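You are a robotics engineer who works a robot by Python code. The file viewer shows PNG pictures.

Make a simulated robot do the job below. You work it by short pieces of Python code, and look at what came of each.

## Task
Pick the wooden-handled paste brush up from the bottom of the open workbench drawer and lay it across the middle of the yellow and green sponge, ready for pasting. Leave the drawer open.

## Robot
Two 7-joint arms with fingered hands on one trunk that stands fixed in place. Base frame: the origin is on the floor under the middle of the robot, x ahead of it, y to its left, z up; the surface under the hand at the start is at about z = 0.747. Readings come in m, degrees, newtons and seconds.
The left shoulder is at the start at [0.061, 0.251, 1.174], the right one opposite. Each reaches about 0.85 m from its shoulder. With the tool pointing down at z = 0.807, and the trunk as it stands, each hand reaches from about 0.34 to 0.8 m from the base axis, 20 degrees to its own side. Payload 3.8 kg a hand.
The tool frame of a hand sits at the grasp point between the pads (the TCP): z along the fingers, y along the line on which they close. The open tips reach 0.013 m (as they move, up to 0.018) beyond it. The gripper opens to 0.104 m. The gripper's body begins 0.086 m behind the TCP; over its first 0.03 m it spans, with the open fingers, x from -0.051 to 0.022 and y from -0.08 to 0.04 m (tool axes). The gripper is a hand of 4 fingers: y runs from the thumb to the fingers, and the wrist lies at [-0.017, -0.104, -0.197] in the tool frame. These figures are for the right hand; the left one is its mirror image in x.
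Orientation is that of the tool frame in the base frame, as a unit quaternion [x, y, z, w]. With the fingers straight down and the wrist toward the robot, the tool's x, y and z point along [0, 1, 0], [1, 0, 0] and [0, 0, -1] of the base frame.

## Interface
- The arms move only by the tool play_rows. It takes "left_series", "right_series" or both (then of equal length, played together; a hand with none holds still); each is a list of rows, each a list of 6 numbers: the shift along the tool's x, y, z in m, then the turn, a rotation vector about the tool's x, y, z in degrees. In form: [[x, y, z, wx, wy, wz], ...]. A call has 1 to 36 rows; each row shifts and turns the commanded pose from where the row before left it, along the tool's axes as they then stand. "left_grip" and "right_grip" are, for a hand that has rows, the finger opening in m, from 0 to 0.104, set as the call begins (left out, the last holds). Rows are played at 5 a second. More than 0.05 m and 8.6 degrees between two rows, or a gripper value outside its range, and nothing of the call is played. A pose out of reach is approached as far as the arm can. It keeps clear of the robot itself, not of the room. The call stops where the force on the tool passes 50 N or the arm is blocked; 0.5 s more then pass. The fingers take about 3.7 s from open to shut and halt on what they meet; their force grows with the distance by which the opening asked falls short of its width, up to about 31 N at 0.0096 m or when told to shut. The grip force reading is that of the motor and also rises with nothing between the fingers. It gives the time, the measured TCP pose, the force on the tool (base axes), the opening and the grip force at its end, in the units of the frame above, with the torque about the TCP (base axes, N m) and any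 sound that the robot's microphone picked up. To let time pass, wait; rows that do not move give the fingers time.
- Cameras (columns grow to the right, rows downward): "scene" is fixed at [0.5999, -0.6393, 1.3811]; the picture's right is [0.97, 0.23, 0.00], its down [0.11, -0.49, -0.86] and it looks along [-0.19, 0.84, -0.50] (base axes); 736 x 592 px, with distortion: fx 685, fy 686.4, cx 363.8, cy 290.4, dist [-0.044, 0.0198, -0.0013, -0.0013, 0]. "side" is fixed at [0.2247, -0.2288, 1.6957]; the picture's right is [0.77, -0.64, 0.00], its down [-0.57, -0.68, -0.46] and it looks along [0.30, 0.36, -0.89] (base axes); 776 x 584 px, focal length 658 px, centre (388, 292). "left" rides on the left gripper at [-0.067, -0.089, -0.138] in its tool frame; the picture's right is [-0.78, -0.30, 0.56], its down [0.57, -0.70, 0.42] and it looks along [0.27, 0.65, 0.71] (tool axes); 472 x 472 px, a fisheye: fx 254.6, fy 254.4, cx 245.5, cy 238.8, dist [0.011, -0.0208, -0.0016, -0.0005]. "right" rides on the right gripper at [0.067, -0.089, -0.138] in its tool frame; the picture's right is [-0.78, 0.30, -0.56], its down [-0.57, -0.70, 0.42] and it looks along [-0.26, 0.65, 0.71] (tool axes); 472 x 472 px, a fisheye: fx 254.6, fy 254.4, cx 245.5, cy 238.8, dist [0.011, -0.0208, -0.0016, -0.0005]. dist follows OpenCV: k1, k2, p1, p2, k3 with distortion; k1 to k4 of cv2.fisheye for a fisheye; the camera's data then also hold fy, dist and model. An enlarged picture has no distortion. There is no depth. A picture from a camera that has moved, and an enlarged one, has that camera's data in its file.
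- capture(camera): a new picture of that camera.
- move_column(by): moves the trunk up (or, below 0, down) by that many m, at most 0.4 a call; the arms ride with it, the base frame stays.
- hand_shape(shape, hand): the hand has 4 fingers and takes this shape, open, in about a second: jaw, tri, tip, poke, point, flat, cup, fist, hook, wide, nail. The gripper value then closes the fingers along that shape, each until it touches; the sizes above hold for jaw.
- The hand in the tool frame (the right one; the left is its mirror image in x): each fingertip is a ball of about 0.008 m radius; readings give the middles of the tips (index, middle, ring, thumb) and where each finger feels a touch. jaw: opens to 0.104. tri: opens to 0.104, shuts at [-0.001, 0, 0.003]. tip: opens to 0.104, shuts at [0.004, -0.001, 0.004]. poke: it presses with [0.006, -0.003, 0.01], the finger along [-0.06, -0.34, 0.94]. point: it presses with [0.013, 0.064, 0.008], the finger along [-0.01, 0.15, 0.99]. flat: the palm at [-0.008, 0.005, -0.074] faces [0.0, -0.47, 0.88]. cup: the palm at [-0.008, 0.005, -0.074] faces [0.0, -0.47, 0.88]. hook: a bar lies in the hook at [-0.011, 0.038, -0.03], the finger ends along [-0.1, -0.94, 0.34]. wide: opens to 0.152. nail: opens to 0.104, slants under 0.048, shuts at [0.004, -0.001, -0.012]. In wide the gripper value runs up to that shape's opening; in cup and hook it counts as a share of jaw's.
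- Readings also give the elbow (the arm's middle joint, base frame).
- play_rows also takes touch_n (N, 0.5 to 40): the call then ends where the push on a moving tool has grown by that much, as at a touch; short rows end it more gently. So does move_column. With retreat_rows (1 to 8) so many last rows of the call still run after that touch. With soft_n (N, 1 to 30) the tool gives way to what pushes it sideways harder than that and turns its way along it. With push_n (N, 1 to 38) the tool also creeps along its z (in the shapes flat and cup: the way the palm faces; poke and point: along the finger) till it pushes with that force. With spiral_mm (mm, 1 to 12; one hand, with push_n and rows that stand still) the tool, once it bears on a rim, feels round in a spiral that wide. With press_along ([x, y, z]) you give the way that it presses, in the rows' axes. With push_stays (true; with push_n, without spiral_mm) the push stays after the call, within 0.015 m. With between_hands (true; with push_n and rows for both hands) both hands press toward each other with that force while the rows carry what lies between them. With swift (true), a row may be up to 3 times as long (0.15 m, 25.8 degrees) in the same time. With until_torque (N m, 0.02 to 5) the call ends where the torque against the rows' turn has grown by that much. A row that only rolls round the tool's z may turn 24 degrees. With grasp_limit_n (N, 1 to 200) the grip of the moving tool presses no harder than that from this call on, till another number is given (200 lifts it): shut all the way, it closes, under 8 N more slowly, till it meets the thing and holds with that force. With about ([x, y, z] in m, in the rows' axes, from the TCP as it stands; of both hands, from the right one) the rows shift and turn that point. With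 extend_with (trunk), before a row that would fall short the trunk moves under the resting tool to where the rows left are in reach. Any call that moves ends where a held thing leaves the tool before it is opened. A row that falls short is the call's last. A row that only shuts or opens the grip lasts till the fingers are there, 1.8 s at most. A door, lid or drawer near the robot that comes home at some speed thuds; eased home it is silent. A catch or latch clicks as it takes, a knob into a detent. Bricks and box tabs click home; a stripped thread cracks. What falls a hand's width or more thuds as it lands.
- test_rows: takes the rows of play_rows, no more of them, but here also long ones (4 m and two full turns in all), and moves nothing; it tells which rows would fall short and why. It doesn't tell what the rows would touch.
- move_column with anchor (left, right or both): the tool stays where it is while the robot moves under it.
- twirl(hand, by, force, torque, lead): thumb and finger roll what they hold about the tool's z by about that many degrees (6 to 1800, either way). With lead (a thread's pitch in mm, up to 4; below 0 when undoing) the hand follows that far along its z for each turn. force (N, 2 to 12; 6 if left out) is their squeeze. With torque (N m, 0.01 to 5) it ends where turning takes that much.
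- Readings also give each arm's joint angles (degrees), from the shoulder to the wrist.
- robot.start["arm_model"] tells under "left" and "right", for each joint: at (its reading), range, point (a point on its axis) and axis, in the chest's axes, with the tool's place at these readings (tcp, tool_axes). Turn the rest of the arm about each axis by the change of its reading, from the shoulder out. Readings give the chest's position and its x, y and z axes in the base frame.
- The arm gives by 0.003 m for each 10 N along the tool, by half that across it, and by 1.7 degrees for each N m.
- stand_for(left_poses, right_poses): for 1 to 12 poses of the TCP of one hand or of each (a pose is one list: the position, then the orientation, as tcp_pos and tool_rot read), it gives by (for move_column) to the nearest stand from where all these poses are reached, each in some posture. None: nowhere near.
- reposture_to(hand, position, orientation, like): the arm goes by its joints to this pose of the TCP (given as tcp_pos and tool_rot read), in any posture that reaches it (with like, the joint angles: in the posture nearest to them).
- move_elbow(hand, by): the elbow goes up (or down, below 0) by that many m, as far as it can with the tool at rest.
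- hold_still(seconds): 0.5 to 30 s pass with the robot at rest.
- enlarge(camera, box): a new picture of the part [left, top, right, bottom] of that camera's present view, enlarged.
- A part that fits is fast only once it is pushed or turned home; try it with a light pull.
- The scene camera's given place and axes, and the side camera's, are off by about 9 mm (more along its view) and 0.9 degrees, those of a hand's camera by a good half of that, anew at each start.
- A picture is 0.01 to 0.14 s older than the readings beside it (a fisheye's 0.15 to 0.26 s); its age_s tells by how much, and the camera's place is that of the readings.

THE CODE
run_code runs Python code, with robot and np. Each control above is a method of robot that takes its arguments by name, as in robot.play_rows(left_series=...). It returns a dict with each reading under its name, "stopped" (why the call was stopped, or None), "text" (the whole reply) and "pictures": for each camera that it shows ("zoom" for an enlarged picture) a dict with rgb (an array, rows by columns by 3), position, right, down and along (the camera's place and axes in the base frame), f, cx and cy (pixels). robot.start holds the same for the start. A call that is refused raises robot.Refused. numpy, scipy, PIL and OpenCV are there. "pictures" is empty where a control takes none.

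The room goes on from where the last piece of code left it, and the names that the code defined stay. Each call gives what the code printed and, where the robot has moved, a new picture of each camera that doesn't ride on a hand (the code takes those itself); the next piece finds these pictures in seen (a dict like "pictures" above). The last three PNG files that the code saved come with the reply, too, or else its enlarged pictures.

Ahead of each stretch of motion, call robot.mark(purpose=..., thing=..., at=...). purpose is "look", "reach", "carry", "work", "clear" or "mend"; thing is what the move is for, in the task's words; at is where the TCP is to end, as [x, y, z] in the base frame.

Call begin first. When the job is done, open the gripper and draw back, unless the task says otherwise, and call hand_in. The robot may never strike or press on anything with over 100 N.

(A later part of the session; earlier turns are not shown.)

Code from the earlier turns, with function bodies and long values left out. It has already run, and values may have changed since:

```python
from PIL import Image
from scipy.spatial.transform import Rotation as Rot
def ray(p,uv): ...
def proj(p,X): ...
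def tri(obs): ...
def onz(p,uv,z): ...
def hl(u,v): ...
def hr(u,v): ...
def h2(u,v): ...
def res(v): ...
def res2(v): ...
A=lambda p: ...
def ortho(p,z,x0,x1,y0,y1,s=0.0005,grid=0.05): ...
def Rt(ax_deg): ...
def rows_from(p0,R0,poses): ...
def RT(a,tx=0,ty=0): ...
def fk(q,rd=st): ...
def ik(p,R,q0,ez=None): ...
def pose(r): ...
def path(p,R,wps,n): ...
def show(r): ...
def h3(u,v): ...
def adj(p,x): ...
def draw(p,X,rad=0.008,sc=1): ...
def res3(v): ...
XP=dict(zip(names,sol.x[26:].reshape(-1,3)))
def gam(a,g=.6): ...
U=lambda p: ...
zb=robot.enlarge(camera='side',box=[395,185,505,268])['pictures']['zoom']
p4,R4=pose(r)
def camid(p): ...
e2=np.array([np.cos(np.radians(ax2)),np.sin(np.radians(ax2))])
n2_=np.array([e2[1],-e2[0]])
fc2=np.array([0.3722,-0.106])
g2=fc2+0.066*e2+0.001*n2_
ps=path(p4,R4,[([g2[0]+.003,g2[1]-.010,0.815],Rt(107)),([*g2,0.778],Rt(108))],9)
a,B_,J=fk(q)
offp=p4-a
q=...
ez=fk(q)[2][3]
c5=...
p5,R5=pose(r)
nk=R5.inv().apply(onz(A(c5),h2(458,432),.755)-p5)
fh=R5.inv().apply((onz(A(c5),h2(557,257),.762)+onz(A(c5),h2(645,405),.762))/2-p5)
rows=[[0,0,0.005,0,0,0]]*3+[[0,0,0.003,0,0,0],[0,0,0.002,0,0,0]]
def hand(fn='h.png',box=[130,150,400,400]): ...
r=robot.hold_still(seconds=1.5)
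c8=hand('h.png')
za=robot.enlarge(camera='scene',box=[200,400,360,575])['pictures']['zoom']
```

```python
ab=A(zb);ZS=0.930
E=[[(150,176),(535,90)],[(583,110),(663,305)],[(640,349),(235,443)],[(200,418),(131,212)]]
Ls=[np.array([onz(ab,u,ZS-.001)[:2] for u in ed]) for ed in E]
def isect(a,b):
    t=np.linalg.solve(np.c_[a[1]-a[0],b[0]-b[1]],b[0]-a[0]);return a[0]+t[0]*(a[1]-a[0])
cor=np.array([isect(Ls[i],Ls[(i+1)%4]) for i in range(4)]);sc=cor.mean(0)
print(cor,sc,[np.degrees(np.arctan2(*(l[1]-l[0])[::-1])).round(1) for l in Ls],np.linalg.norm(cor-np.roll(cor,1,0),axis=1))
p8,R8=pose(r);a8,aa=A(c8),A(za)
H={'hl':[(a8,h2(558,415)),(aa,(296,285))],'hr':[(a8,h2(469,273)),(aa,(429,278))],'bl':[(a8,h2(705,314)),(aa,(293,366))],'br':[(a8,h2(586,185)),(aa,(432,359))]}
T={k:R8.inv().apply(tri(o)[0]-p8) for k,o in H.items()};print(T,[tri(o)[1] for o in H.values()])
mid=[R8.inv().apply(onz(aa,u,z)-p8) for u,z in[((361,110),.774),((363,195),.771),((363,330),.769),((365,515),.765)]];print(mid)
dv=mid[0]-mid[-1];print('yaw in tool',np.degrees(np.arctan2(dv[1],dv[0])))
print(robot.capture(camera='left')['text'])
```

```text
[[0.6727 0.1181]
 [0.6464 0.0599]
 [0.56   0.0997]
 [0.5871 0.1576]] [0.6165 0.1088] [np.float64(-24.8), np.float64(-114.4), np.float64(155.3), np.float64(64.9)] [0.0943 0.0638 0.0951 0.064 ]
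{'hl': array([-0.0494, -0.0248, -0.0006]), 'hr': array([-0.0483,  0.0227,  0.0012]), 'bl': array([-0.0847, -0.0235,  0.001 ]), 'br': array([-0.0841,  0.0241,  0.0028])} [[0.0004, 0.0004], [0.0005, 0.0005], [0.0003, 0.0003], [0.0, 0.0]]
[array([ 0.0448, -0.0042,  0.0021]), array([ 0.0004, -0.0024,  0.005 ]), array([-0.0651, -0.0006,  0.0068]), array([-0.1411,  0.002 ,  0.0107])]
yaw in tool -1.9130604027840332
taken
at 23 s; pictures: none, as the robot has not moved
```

```python
Rp=Rt(64.0)*Rot.from_euler('y',-2.4,degrees=True)
tp=np.r_[sc,0]-Rp.apply([-0.037,-0.0013,0.006]);tp[2]=0.943;print(tp)
ps=path(p8,R8,[([0.356,-0.05,0.85],Rt(107)),([0.361,-0.052,0.935],Rt(105)),([0.405,-0.025,1.01],Rt(96)),([0.52,0.06,1.04],Rt(79)),([tp[0]-.012,tp[1]-.010,1.03],Rt(65.5)*Rot.from_euler('y',-2,degrees=True)),([tp[0]+.002,tp[1]-.001,1.0],Rp)],30)
rows=rows_from(p8,R8,ps);print(np.abs(np.array(rows)).max(0))
Bp=np.array([[x,y,.013-0.045*x] for x in np.linspace(-.145,-.04,12) for y in np.linspace(-.028,.028,7)]+[[x,y,.013] for x in np.linspace(-.04,.08,12) for y in(-.028,0,.028)])
kn=XP['knob'];dmin=min(np.linalg.norm(p+R.apply(Bp)-kn,axis=1).min() for p,R in ps)-.016;print('knob clearance',dmin)
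t=robot.test_rows(left_series=rows_from(p8,R8,ps+[(tp,Rp)]));print(t['text'])
if 'every row is in reach' in t['text'] and dmin>0.015:
    robot.mark(purpose='carry',thing='wooden-handled paste brush',at=[float(v) for v in tp])
    r=robot.play_rows(left_series=rows);show(r);cmd=ps[-1]
    c9=hand('h.png',[110,130,420,420])
    za=robot.enlarge(camera='scene',box=[400,200,630,390])['pictures']['zoom'];Image.fromarray(za['rgb']).save('a.png')
    zs=robot.enlarge(camera='side',box=[350,110,580,310])['pictures']['zoom'];Image.fromarray(zs['rgb']).save('b.png')
```

```text
[0.634  0.1417 0.943 ]
[0.0205 0.0237 0.0265 0.0407 0.4449 3.4439]
knob clearance 0.022643113227471083
every row is in reach
left fingertips at the last pose, as now bent (base frame): [[0.646, 0.127, 0.938], [0.652, 0.145, 0.937], [0.645, 0.173, 1.004], [0.617, 0.15, 0.938]]
stopped None
t: 29.1
left_tcp_pos: [0.6385, 0.141, 0.9983]
left_tool_rot: [0.848, 0.53, -0.018, 0.013]
left_ft_force: [0.2, -0.4, -1.0]
left_moment: [0.0, 0.0, 0.03]
left_width: 0.0171
left_finger_force: 9.5
left_shape: tri
left_fingertips: [[-0.0084, 0.0157, 0.0041], [0.011, 0.0139, 0.004], [0.0305, -0.005, -0.064], [-0.0007, -0.0194, 0.0028]]
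left_touch: [[-0.0106, 0.0096, 0.004], [0.0113, 0.0084, 0.004], -, [0.0016, -0.0145, 0.0026]]
left_joint angles: [98.6, 38.1, -89.6, 88.6, 76.6, -56.9, 29.5]
left_elbow: [0.3294, 0.4228, 1.185]
left joints allow a turn about the tool's z of: [70.0, -120.0]
trunk travel left (down, up): [-0.327, 0.429]
chest position: [0.0521, -0.0053, 1.1765]
chest axes: [[0.9931, 0.0006, -0.1169], [0.0, 1.0, 0.0047], [0.1169, -0.0047, 0.9931]]
at 29 s; pictures: scene, side, h.png, a.png, b.png
```

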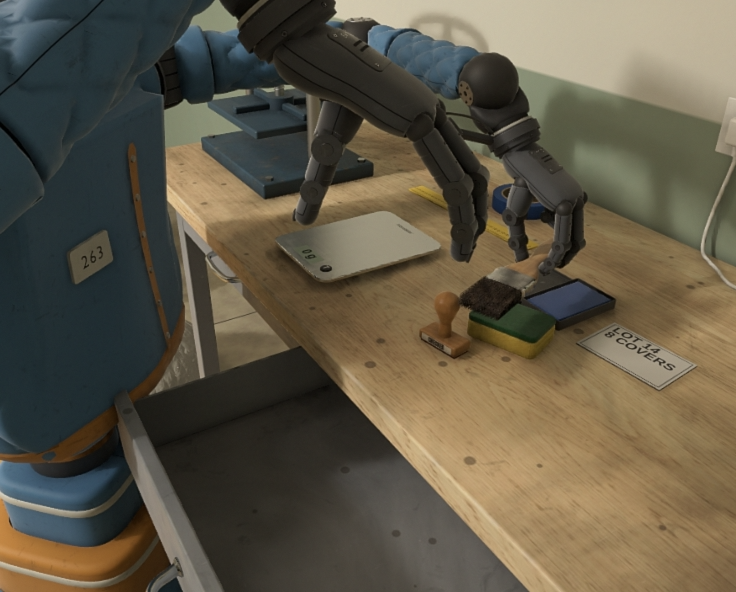

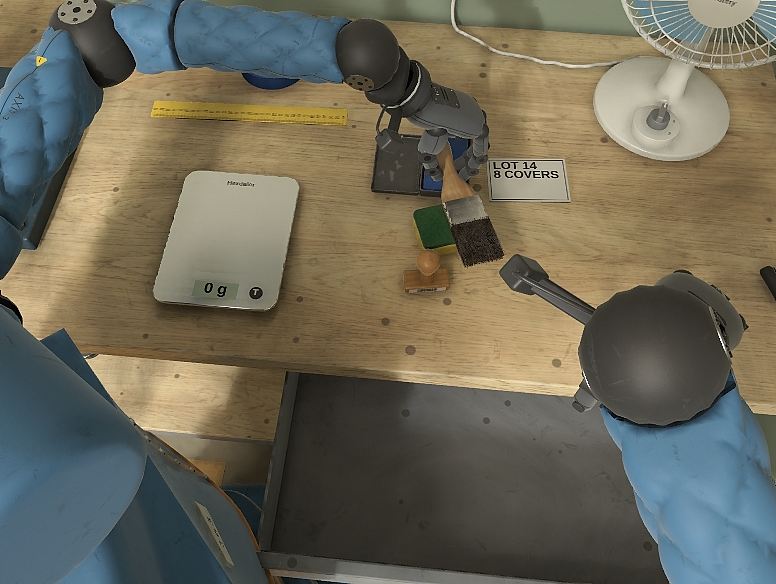

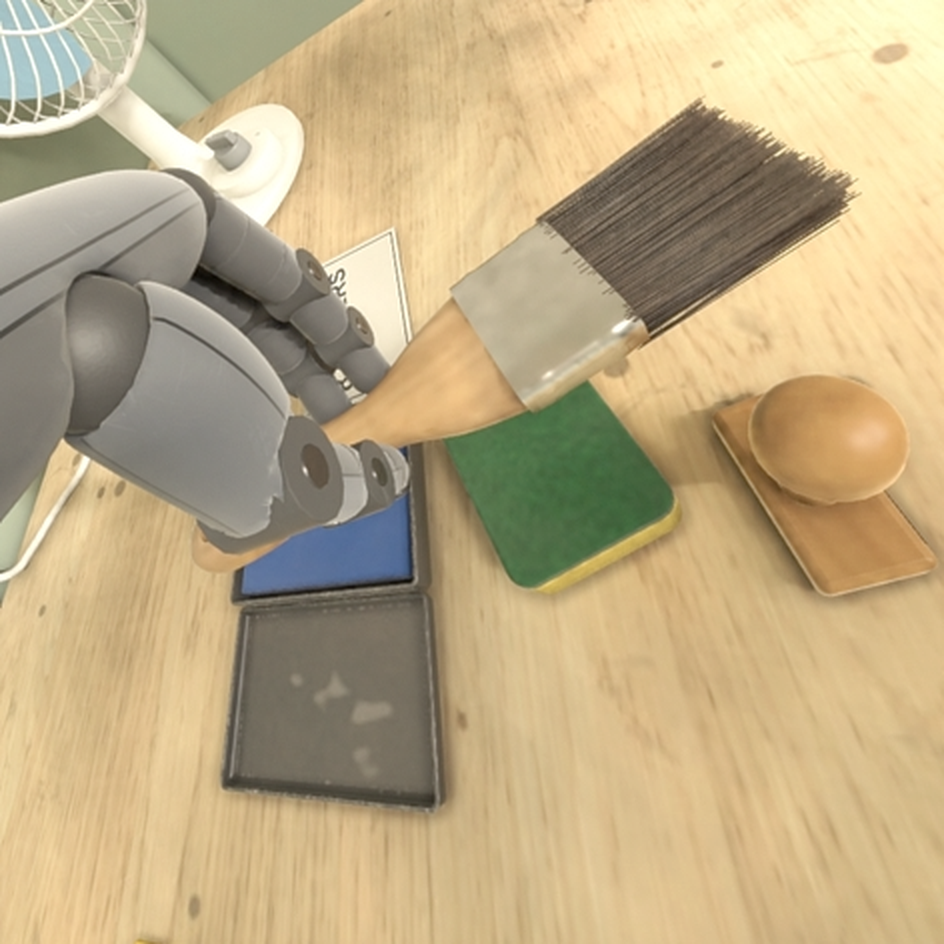

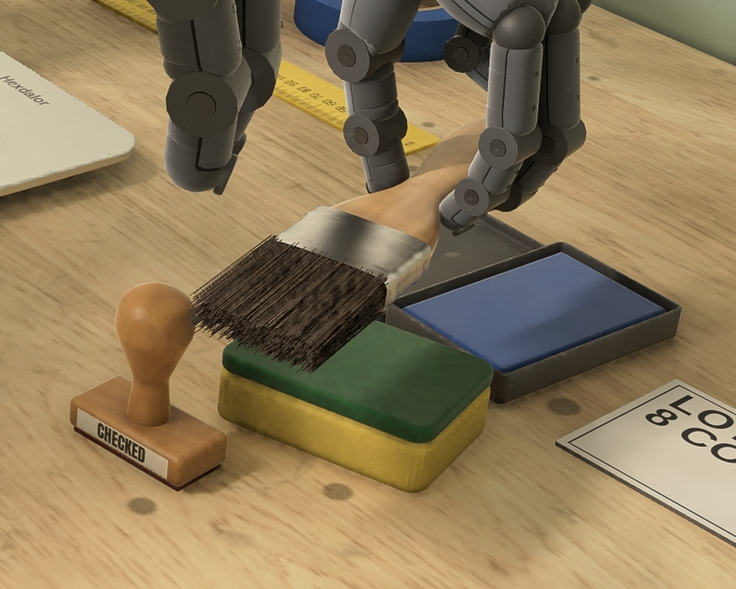

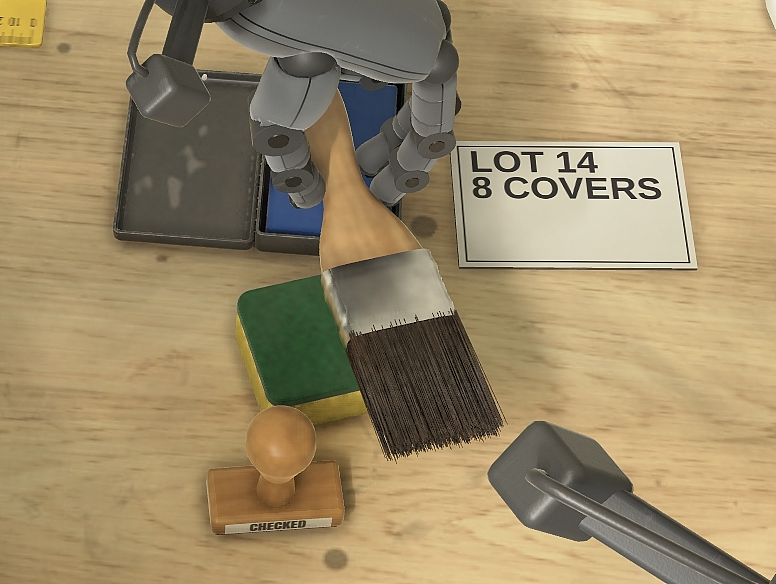

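```python
p9,R9=pose(r);a9,aa,as_=A(c9),A(za),A(zs)
H={'hl':[(aa,(327,206)),(as_,(329,269)),(a9,h2(521,400))],'hr':[(aa,(427,242)),(as_,(427,249)),(a9,h2(450,289))],'bl':[(aa,(279,240)),(as_,(352,335)),(a9,h2(635,319))],'br':[(aa,(385,278)),(as_,(452,313)),(a9,h2(542,221))]}
Wd={k:tri(o[:2])[0] for k,o in H.items()}
for k,o in H.items(): print(k,Wd[k],tri(o))
fcw=np.mean(list(Wd.values()),0)
be=tri([(aa,(250,322)),(as_,(446,437)),(a9,h2(775,135))]);print('bristle end',be)
nkw=onz(as_,(346,195),fcw[2]-.007);bew=onz(as_,(446,440),fcw[2]-.005)
dv=nkw-bew;ang=np.arctan2(dv[1],dv[0]);eb=np.array([np.cos(ang),np.sin(ang)]);nb=np.array([eb[1],-eb[0]])
print('ferrule',fcw,'angle',np.degrees(ang))
pt=fcw[:2]+0.030*eb;print('balance point',pt,'to move',sc-pt)
print('knob',tri([(aa,(154,318)),(as_,(281,439)),(a9,h2(830,437))]),'perp from final axis',(kn[:2]-sc)@nb)
```

```text
hl [0.5962 0.1064 0.9989] (array([0.5956, 0.1073, 0.9978]), [0.0017, 0.0009, 0.0018])
hr [0.6354 0.086  0.9995] (array([0.6359, 0.0874, 0.9984]), [0.0005, 0.0009, 0.0007])
bl [0.5804 0.0742 0.9991] (array([0.5803, 0.0745, 0.9987]), [0.0009, 0.0006, 0.0005])
br [0.6209 0.0547 0.9991] (array([0.6212, 0.0552, 0.9987]), [0.0004, 0.0006, 0.0003])
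bristle end (array([0.5762, 0.0121, 0.9982]), [0.0007, 0.0008, 0.0006])
ferrule [0.6082 0.0803 0.9992] angle 65.92772836483779
balance point [0.6205 0.1077] to move [-0.0039  0.0011]
knob (array([0.537 , 0.0702, 0.9612]), [0.0007, 0.0011, 0.0006]) perp from final axis -0.05601939150916331
at 29 s; pictures: none, as the robot has not moved
```

```python
tgt=p9+np.array([-0.0033,0.001,-0.044])
ps=path(p9,R9,[(tgt,R9)],5)
robot.mark(purpose='carry',thing='wooden-handled paste brush',at=[float(tgt[0]),float(tgt[1]),0.944])
r=robot.play_rows(left_series=rows_from(p9,R9,ps));show(r)
if r['stopped'] is None:
    d=R9.inv().apply([0,0,-0.002])
    r=robot.play_rows(left_series=[[*map(float,d),0,0,0]]*6,touch_n=1.8);show(r)
c10=hand('h.png',[110,130,420,420])
za=robot.enlarge(camera='scene',box=[410,240,610,390])['pictures']['zoom'];Image.fromarray(za['rgb']).save('a.png')
zs=robot.enlarge(camera='side',box=[370,130,560,300])['pictures']['zoom'];Image.fromarray(zs['rgb']).save('b.png')
```

```text
stopped None
t: 30.4
left_tcp_pos: [0.6331, 0.1421, 0.9547]
left_tool_rot: [0.848, 0.529, -0.018, 0.013]
left_ft_force: [0.4, 0.6, -0.5]
left_moment: [0.02, 0.01, 0.0]
left_width: 0.0176
left_finger_force: 9.6
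left_shape: tri
left_fingertips: [[-0.0084, 0.0157, 0.0041], [0.011, 0.0139, 0.004], [0.0305, -0.005, -0.064], [-0.0007, -0.0194, 0.0028]]
left_touch: [[-0.0101, 0.0099, 0.0043], [0.0119, 0.0078, 0.0045], -, [0.0004, -0.0141, 0.0036]]
left_joint angles: [94.2, 38.6, -90.7, 89.6, 72.1, -53.3, 31.4]
left_elbow: [0.3318, 0.4299, 1.1671]
left joints allow a turn about the tool's z of: [80.0, -130.0]
trunk travel left (down, up): [-0.327, 0.429]
chest position: [0.0522, -0.0052, 1.1765]
chest axes: [[0.9931, 0.0005, -0.1169], [0.0, 1.0, 0.0047], [0.1169, -0.0047, 0.9931]]
stopped None
t: 32.0
left_tcp_pos: [0.6326, 0.1416, 0.9445]
left_tool_rot: [0.848, 0.529, -0.018, 0.014]
left_ft_force: [0.3, -0.3, 1.0]
left_moment: [0.02, 0.01, -0.04]
left_width: 0.0176
left_finger_force: 10.6
left_shape: tri
left_fingertips: [[-0.0088, 0.015, 0.0035], [0.011, 0.0139, 0.004], [0.0305, -0.005, -0.064], [-0.0007, -0.0194, 0.0028]]
left_touch: [[-0.01, 0.0104, 0.0031], [0.0117, 0.008, 0.0043], -, [0.0013, -0.0142, 0.0033]]
left_joint angles: [92.9, 38.6, -90.9, 89.4, 71.1, -52.3, 31.6]
left_elbow: [0.3352, 0.4304, 1.1628]
left joints allow a turn about the tool's z of: [80.0, -130.0]
trunk travel left (down, up): [-0.327, 0.429]
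chest position: [0.0521, -0.0053, 1.1765]
chest axes: [[0.9932, 0.0005, -0.1168], [0.0, 1.0, 0.0047], [0.1168, -0.0047, 0.9931]]
at 32 s; pictures: scene, side, h.png, a.png, b.png
```

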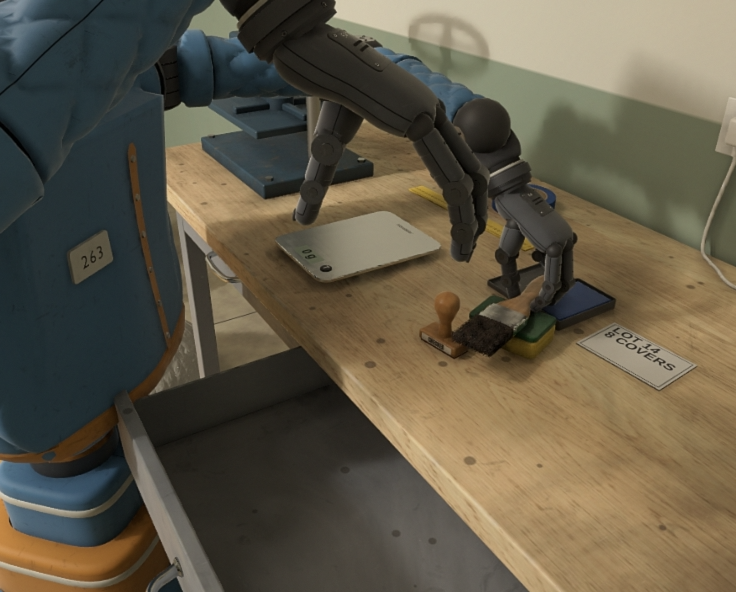

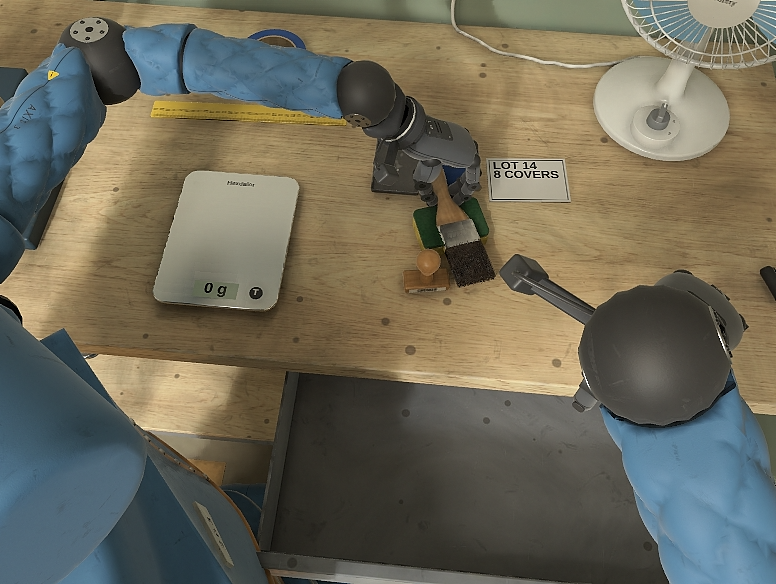

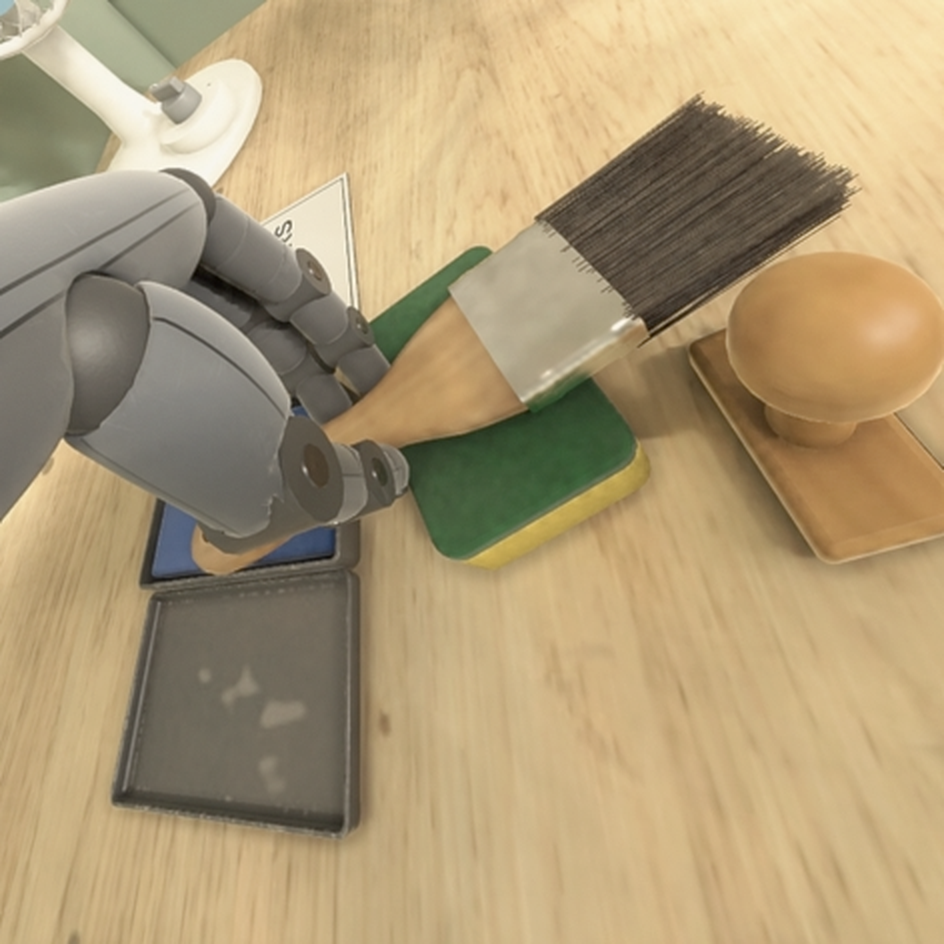

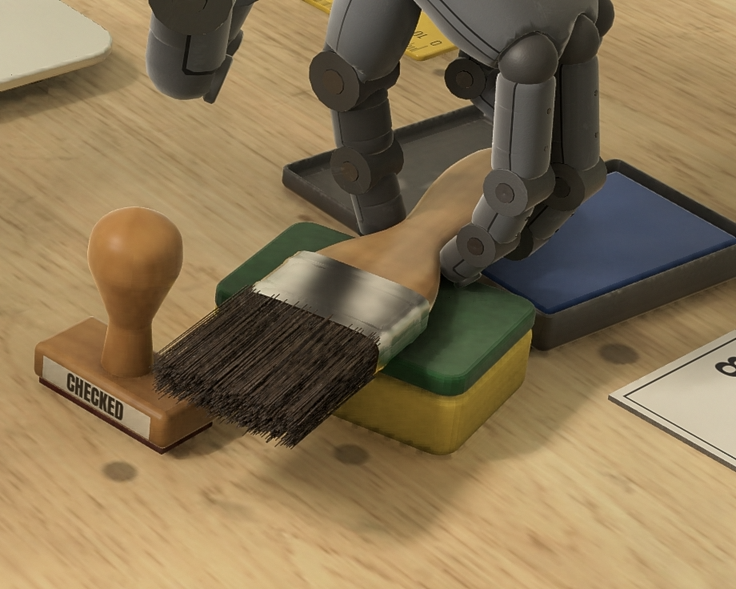

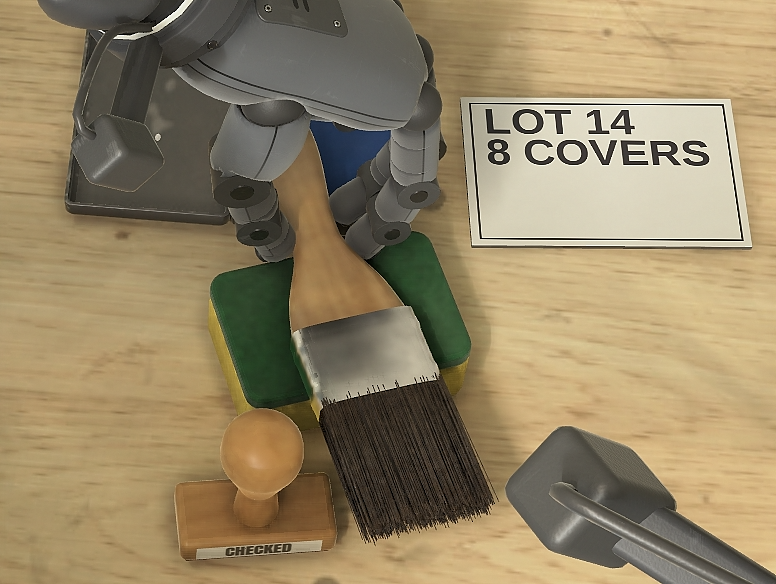

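```python
pa,Ra=pose(r)
end=np.array([0.575,0.19,1.10])
robot.mark(purpose='clear',thing='wooden-handled paste brush',at=[float(v) for v in end])
r=robot.play_rows(left_series=[[0,0,0,0,0,0]],left_grip=0.045);show(r)
if r['left_width']>0.038:
    pa,Ra=pose(r)
    ps=path(pa,Ra,[(pa+[0.001,0.002,0.05],Ra),(end,Rt(70))],11)
    rows=rows_from(pa,Ra,ps)
    t=robot.test_rows(left_series=rows);print(t['text'])
    q=np.array(r['left_joint angles']);offp=pa-fk(q)[0]
    for p,R in ps: q=ik(p-offp,R,q)
    el=fk(q)[2][3];print('elbow',el)
    if 'every row is in reach' in t['text'] and el[1]<0.47:
        r=robot.play_rows(left_series=rows);show(r)
za=robot.enlarge(camera='scene',box=[410,240,610,390])['pictures']['zoom'];Image.fromarray(za['rgb']).save('a.png')
zs=robot.enlarge(camera='side',box=[370,130,560,300])['pictures']['zoom'];Image.fromarray(zs['rgb']).save('b.png')
c11=hand('h.png',[150,180,440,460])
```

```text
stopped None
t: 33.3
left_tcp_pos: [0.633, 0.1413, 0.9441]
left_tool_rot: [0.848, 0.529, -0.018, 0.014]
left_ft_force: [1.2, 0.3, 0.0]
left_mean force: [-0.07, 0.25, 0.07]
left_moment: [-0.03, -0.01, 0.0]
left_width: 0.0462
left_finger_force: 0.1
left_shape: tri
left_fingertips: [[-0.0095, 0.0314, 0.0041], [0.011, 0.0304, 0.0044], [0.03, -0.007, -0.0539], [-0.0007, -0.0318, 0.0025]]
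left_joint angles: [92.9, 38.5, -90.9, 89.2, 71.1, -52.2, 31.6]
left_elbow: [0.3302, 0.4288, 1.1597]
left joints allow a turn about the tool's z of: [80.0, -130.0]
trunk travel left (down, up): [-0.327, 0.429]
chest position: [0.0521, -0.0053, 1.1765]
chest axes: [[0.9931, 0.0006, -0.1168], [0.0, 1.0, 0.0047], [0.1168, -0.0047, 0.9931]]
every row is in reach
left fingertips at the last pose, as now bent (base frame): [[0.603, 0.17, 1.094], [0.608, 0.19, 1.094], [0.58, 0.221, 1.152], [0.546, 0.201, 1.096]]
elbow [0.2911 0.4709 1.2311]
at 33 s; pictures: scene, side, a.png, b.png, h.png
```

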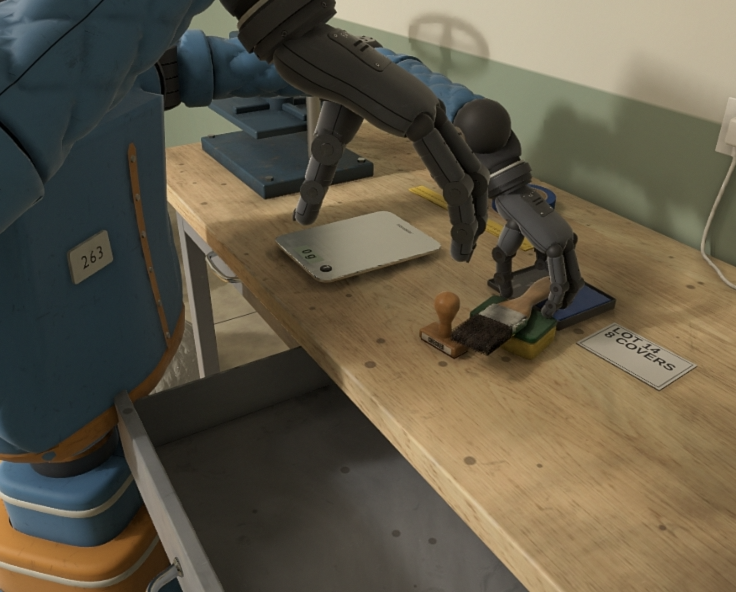

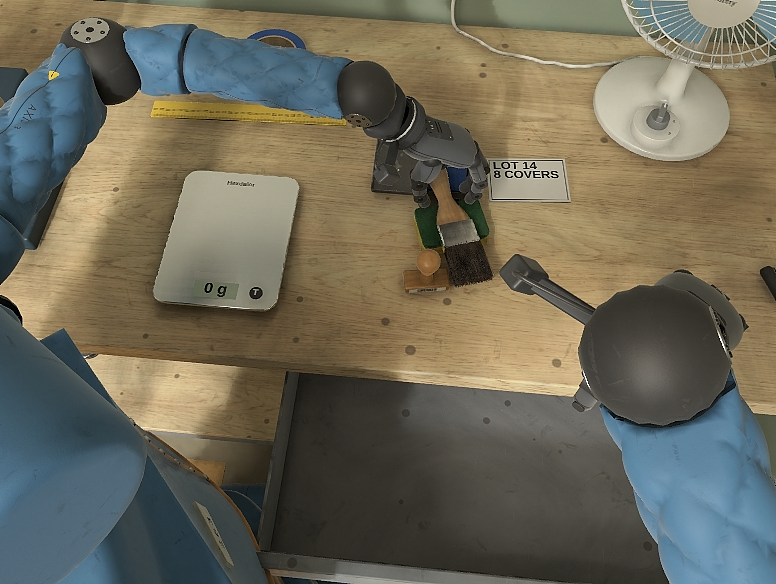

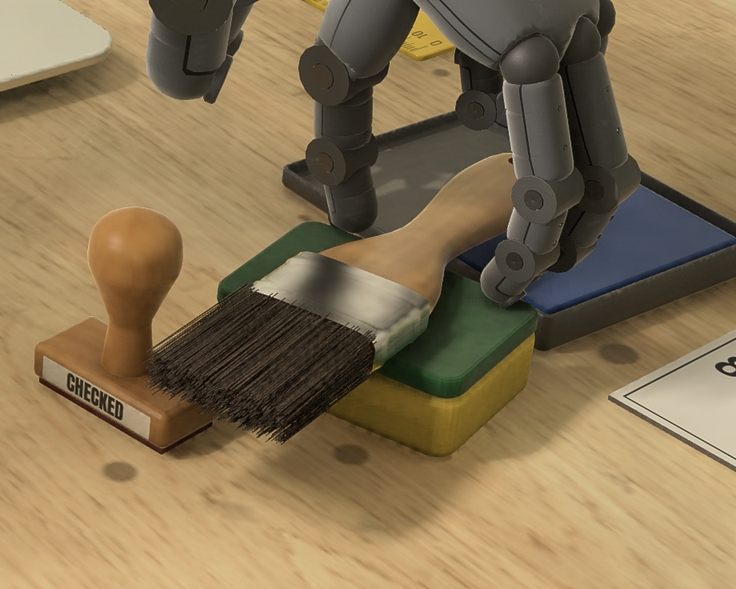

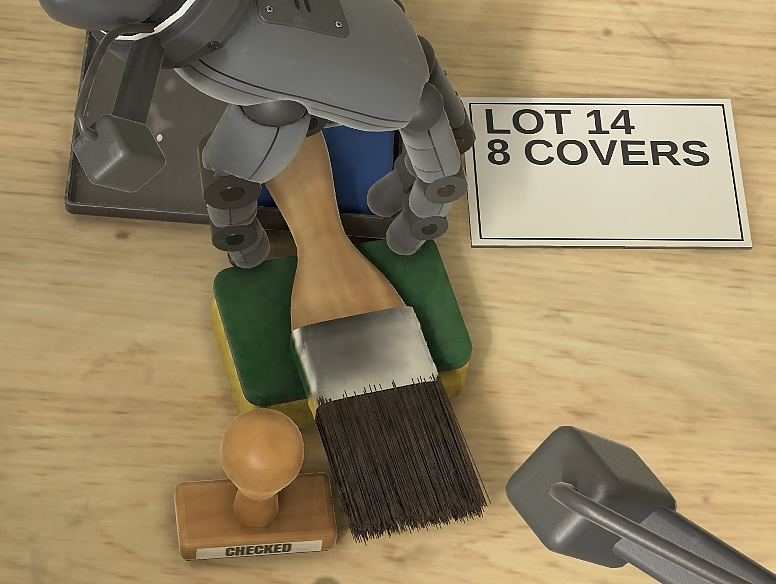

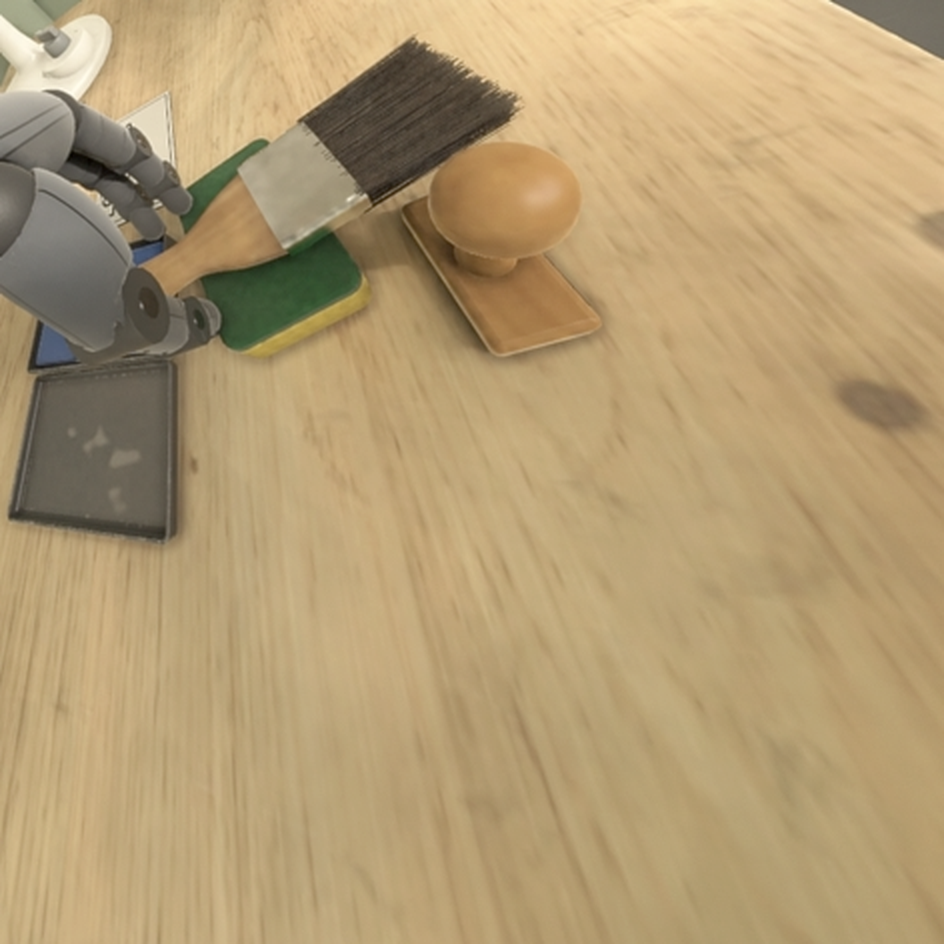

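```python
end=np.array([0.585,0.145,1.10])
ps=path(pa,Ra,[(pa+[0.0,0.002,0.05],Ra),(end,Rt(72))],10)
rows=rows_from(pa,Ra,ps)
t=robot.test_rows(left_series=rows);print(t['text'])
q=np.array(r['left_joint angles'])
for p,R in ps: q=ik(p-offp,R,q)
el=fk(q)[2][3];print('elbow',el)
if 'every row is in reach' in t['text'] and el[1]<0.455:
    robot.mark(purpose='clear',thing='wooden-handled paste brush',at=[float(v) for v in end])
    r=robot.play_rows(left_series=rows,left_grip=0.1);show(r)
za=robot.enlarge(camera='scene',box=[410,240,610,390])['pictures']['zoom'];Image.fromarray(za['rgb']).save('a.png')
zs=robot.enlarge(camera='side',box=[370,130,560,300])['pictures']['zoom']
im=ortho(A(zs),.938,.48,.78,-.04,.26,s=.0003)
Image.fromarray(im).save('b.png')
```

```text
every row is in reach
left fingertips at the last pose, as now bent (base frame): [[0.614, 0.126, 1.094], [0.618, 0.147, 1.094], [0.589, 0.176, 1.152], [0.556, 0.155, 1.096]]
elbow [0.3168 0.4379 1.2389]
stopped None
t: 35.7
left_tcp_pos: [0.5842, 0.1469, 1.0978]
left_tool_rot: [0.81, 0.587, -0.002, 0.001]
left_ft_force: [0.1, -0.7, -0.7]
left_moment: [0.02, 0.0, 0.0]
left_width: 0.0959
left_finger_force: 0.1
left_shape: tri
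left_fingertips: [[-0.0131, 0.0581, 0.0033], [0.0111, 0.058, 0.0044], [0.03, -0.007, -0.0539], [0.0006, -0.0585, 0.0019]]
left_joint angles: [109.9, 41.5, -86.7, 100.8, 77.2, -72.3, 44.6]
left_elbow: [0.3145, 0.4404, 1.2358]
left joints allow a turn about the tool's z of: [110.0, -130.0]
trunk travel left (down, up): [-0.327, 0.429]
chest position: [0.0489, -0.0058, 1.1776]
chest axes: [[0.9932, 0.0006, -0.1161], [0.0, 1.0, 0.0048], [0.1161, -0.0048, 0.9932]]
at 36 s; pictures: scene, side, a.png, b.png
```

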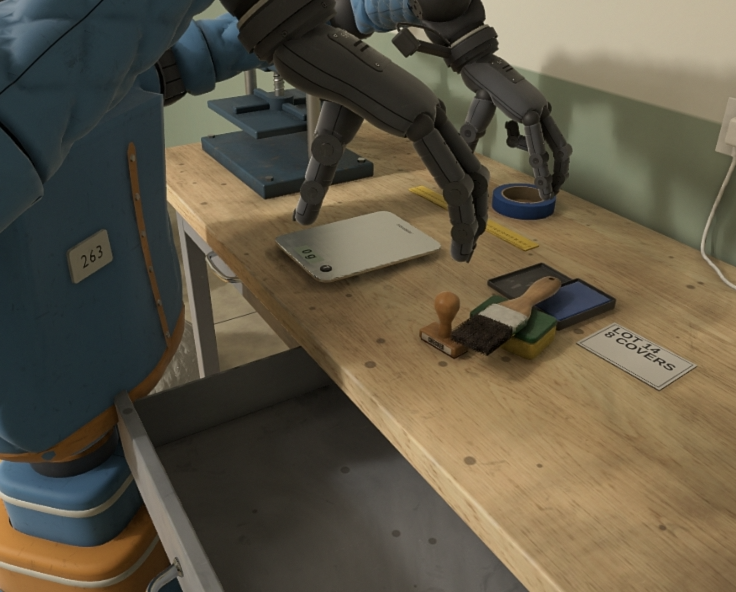

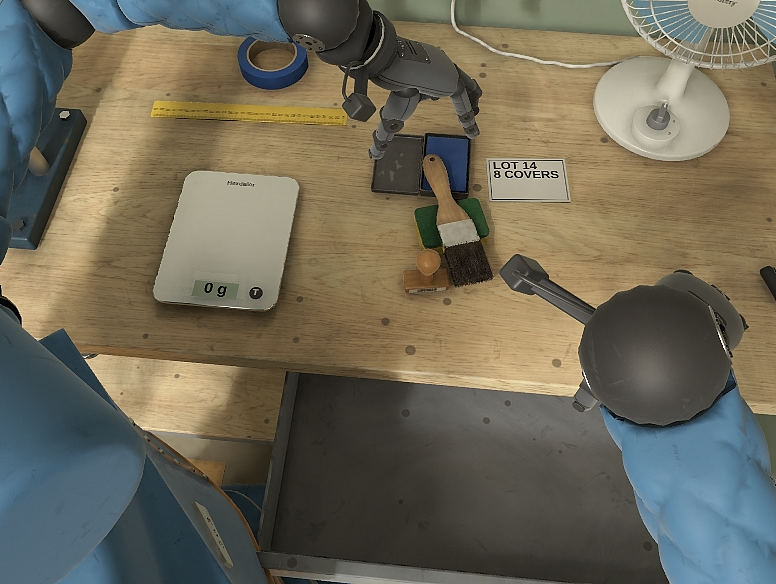

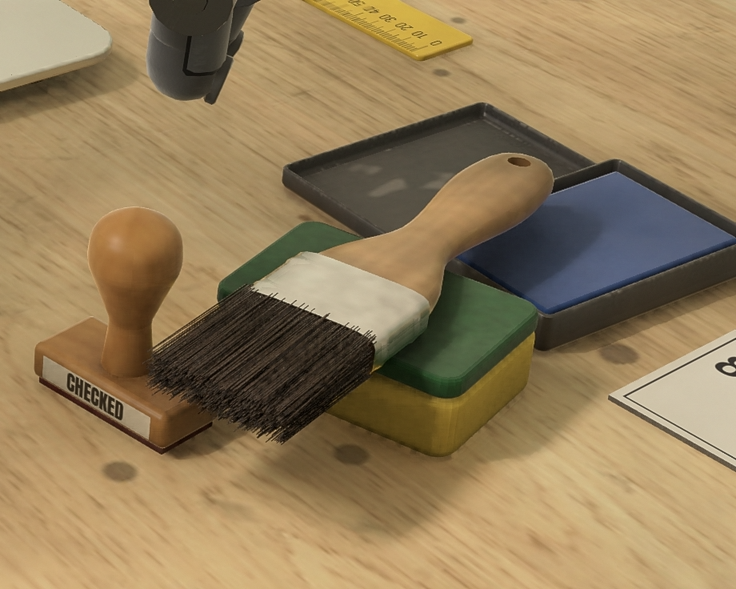

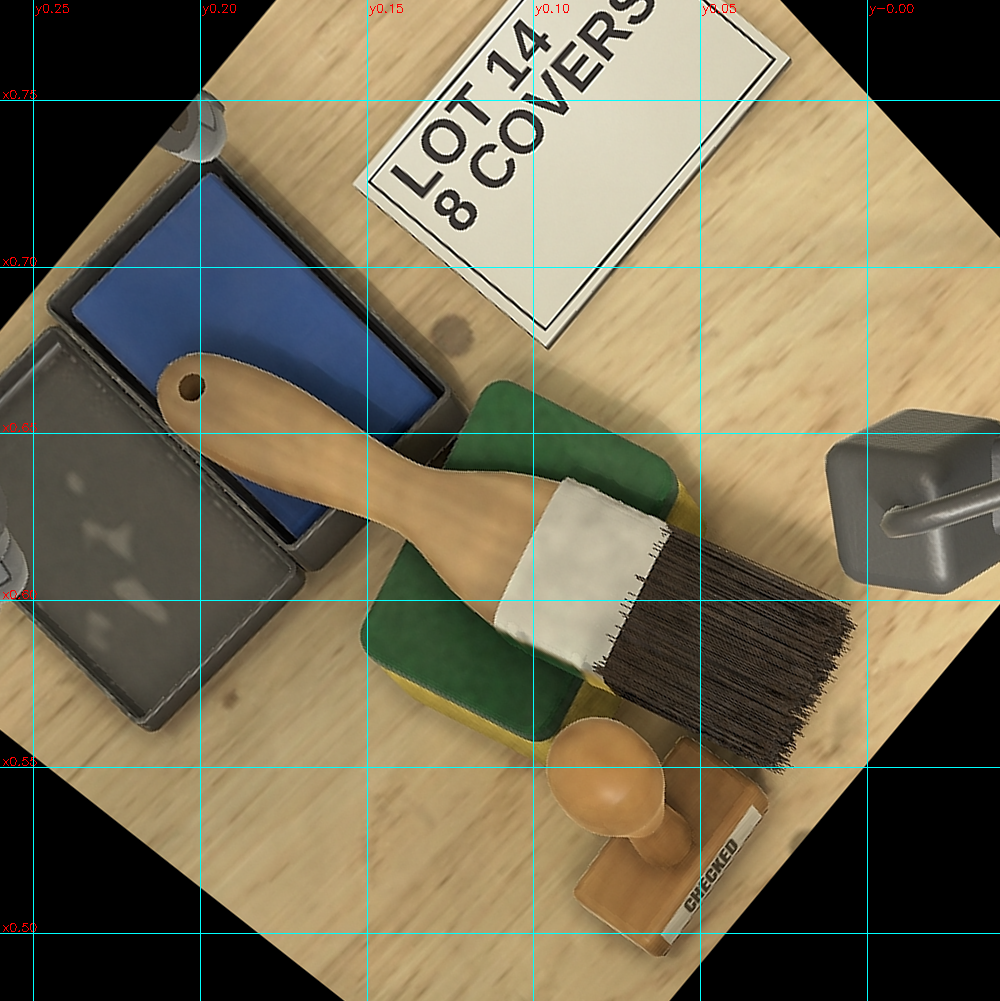

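Request:
hand_in()

```text
Handed in.
```

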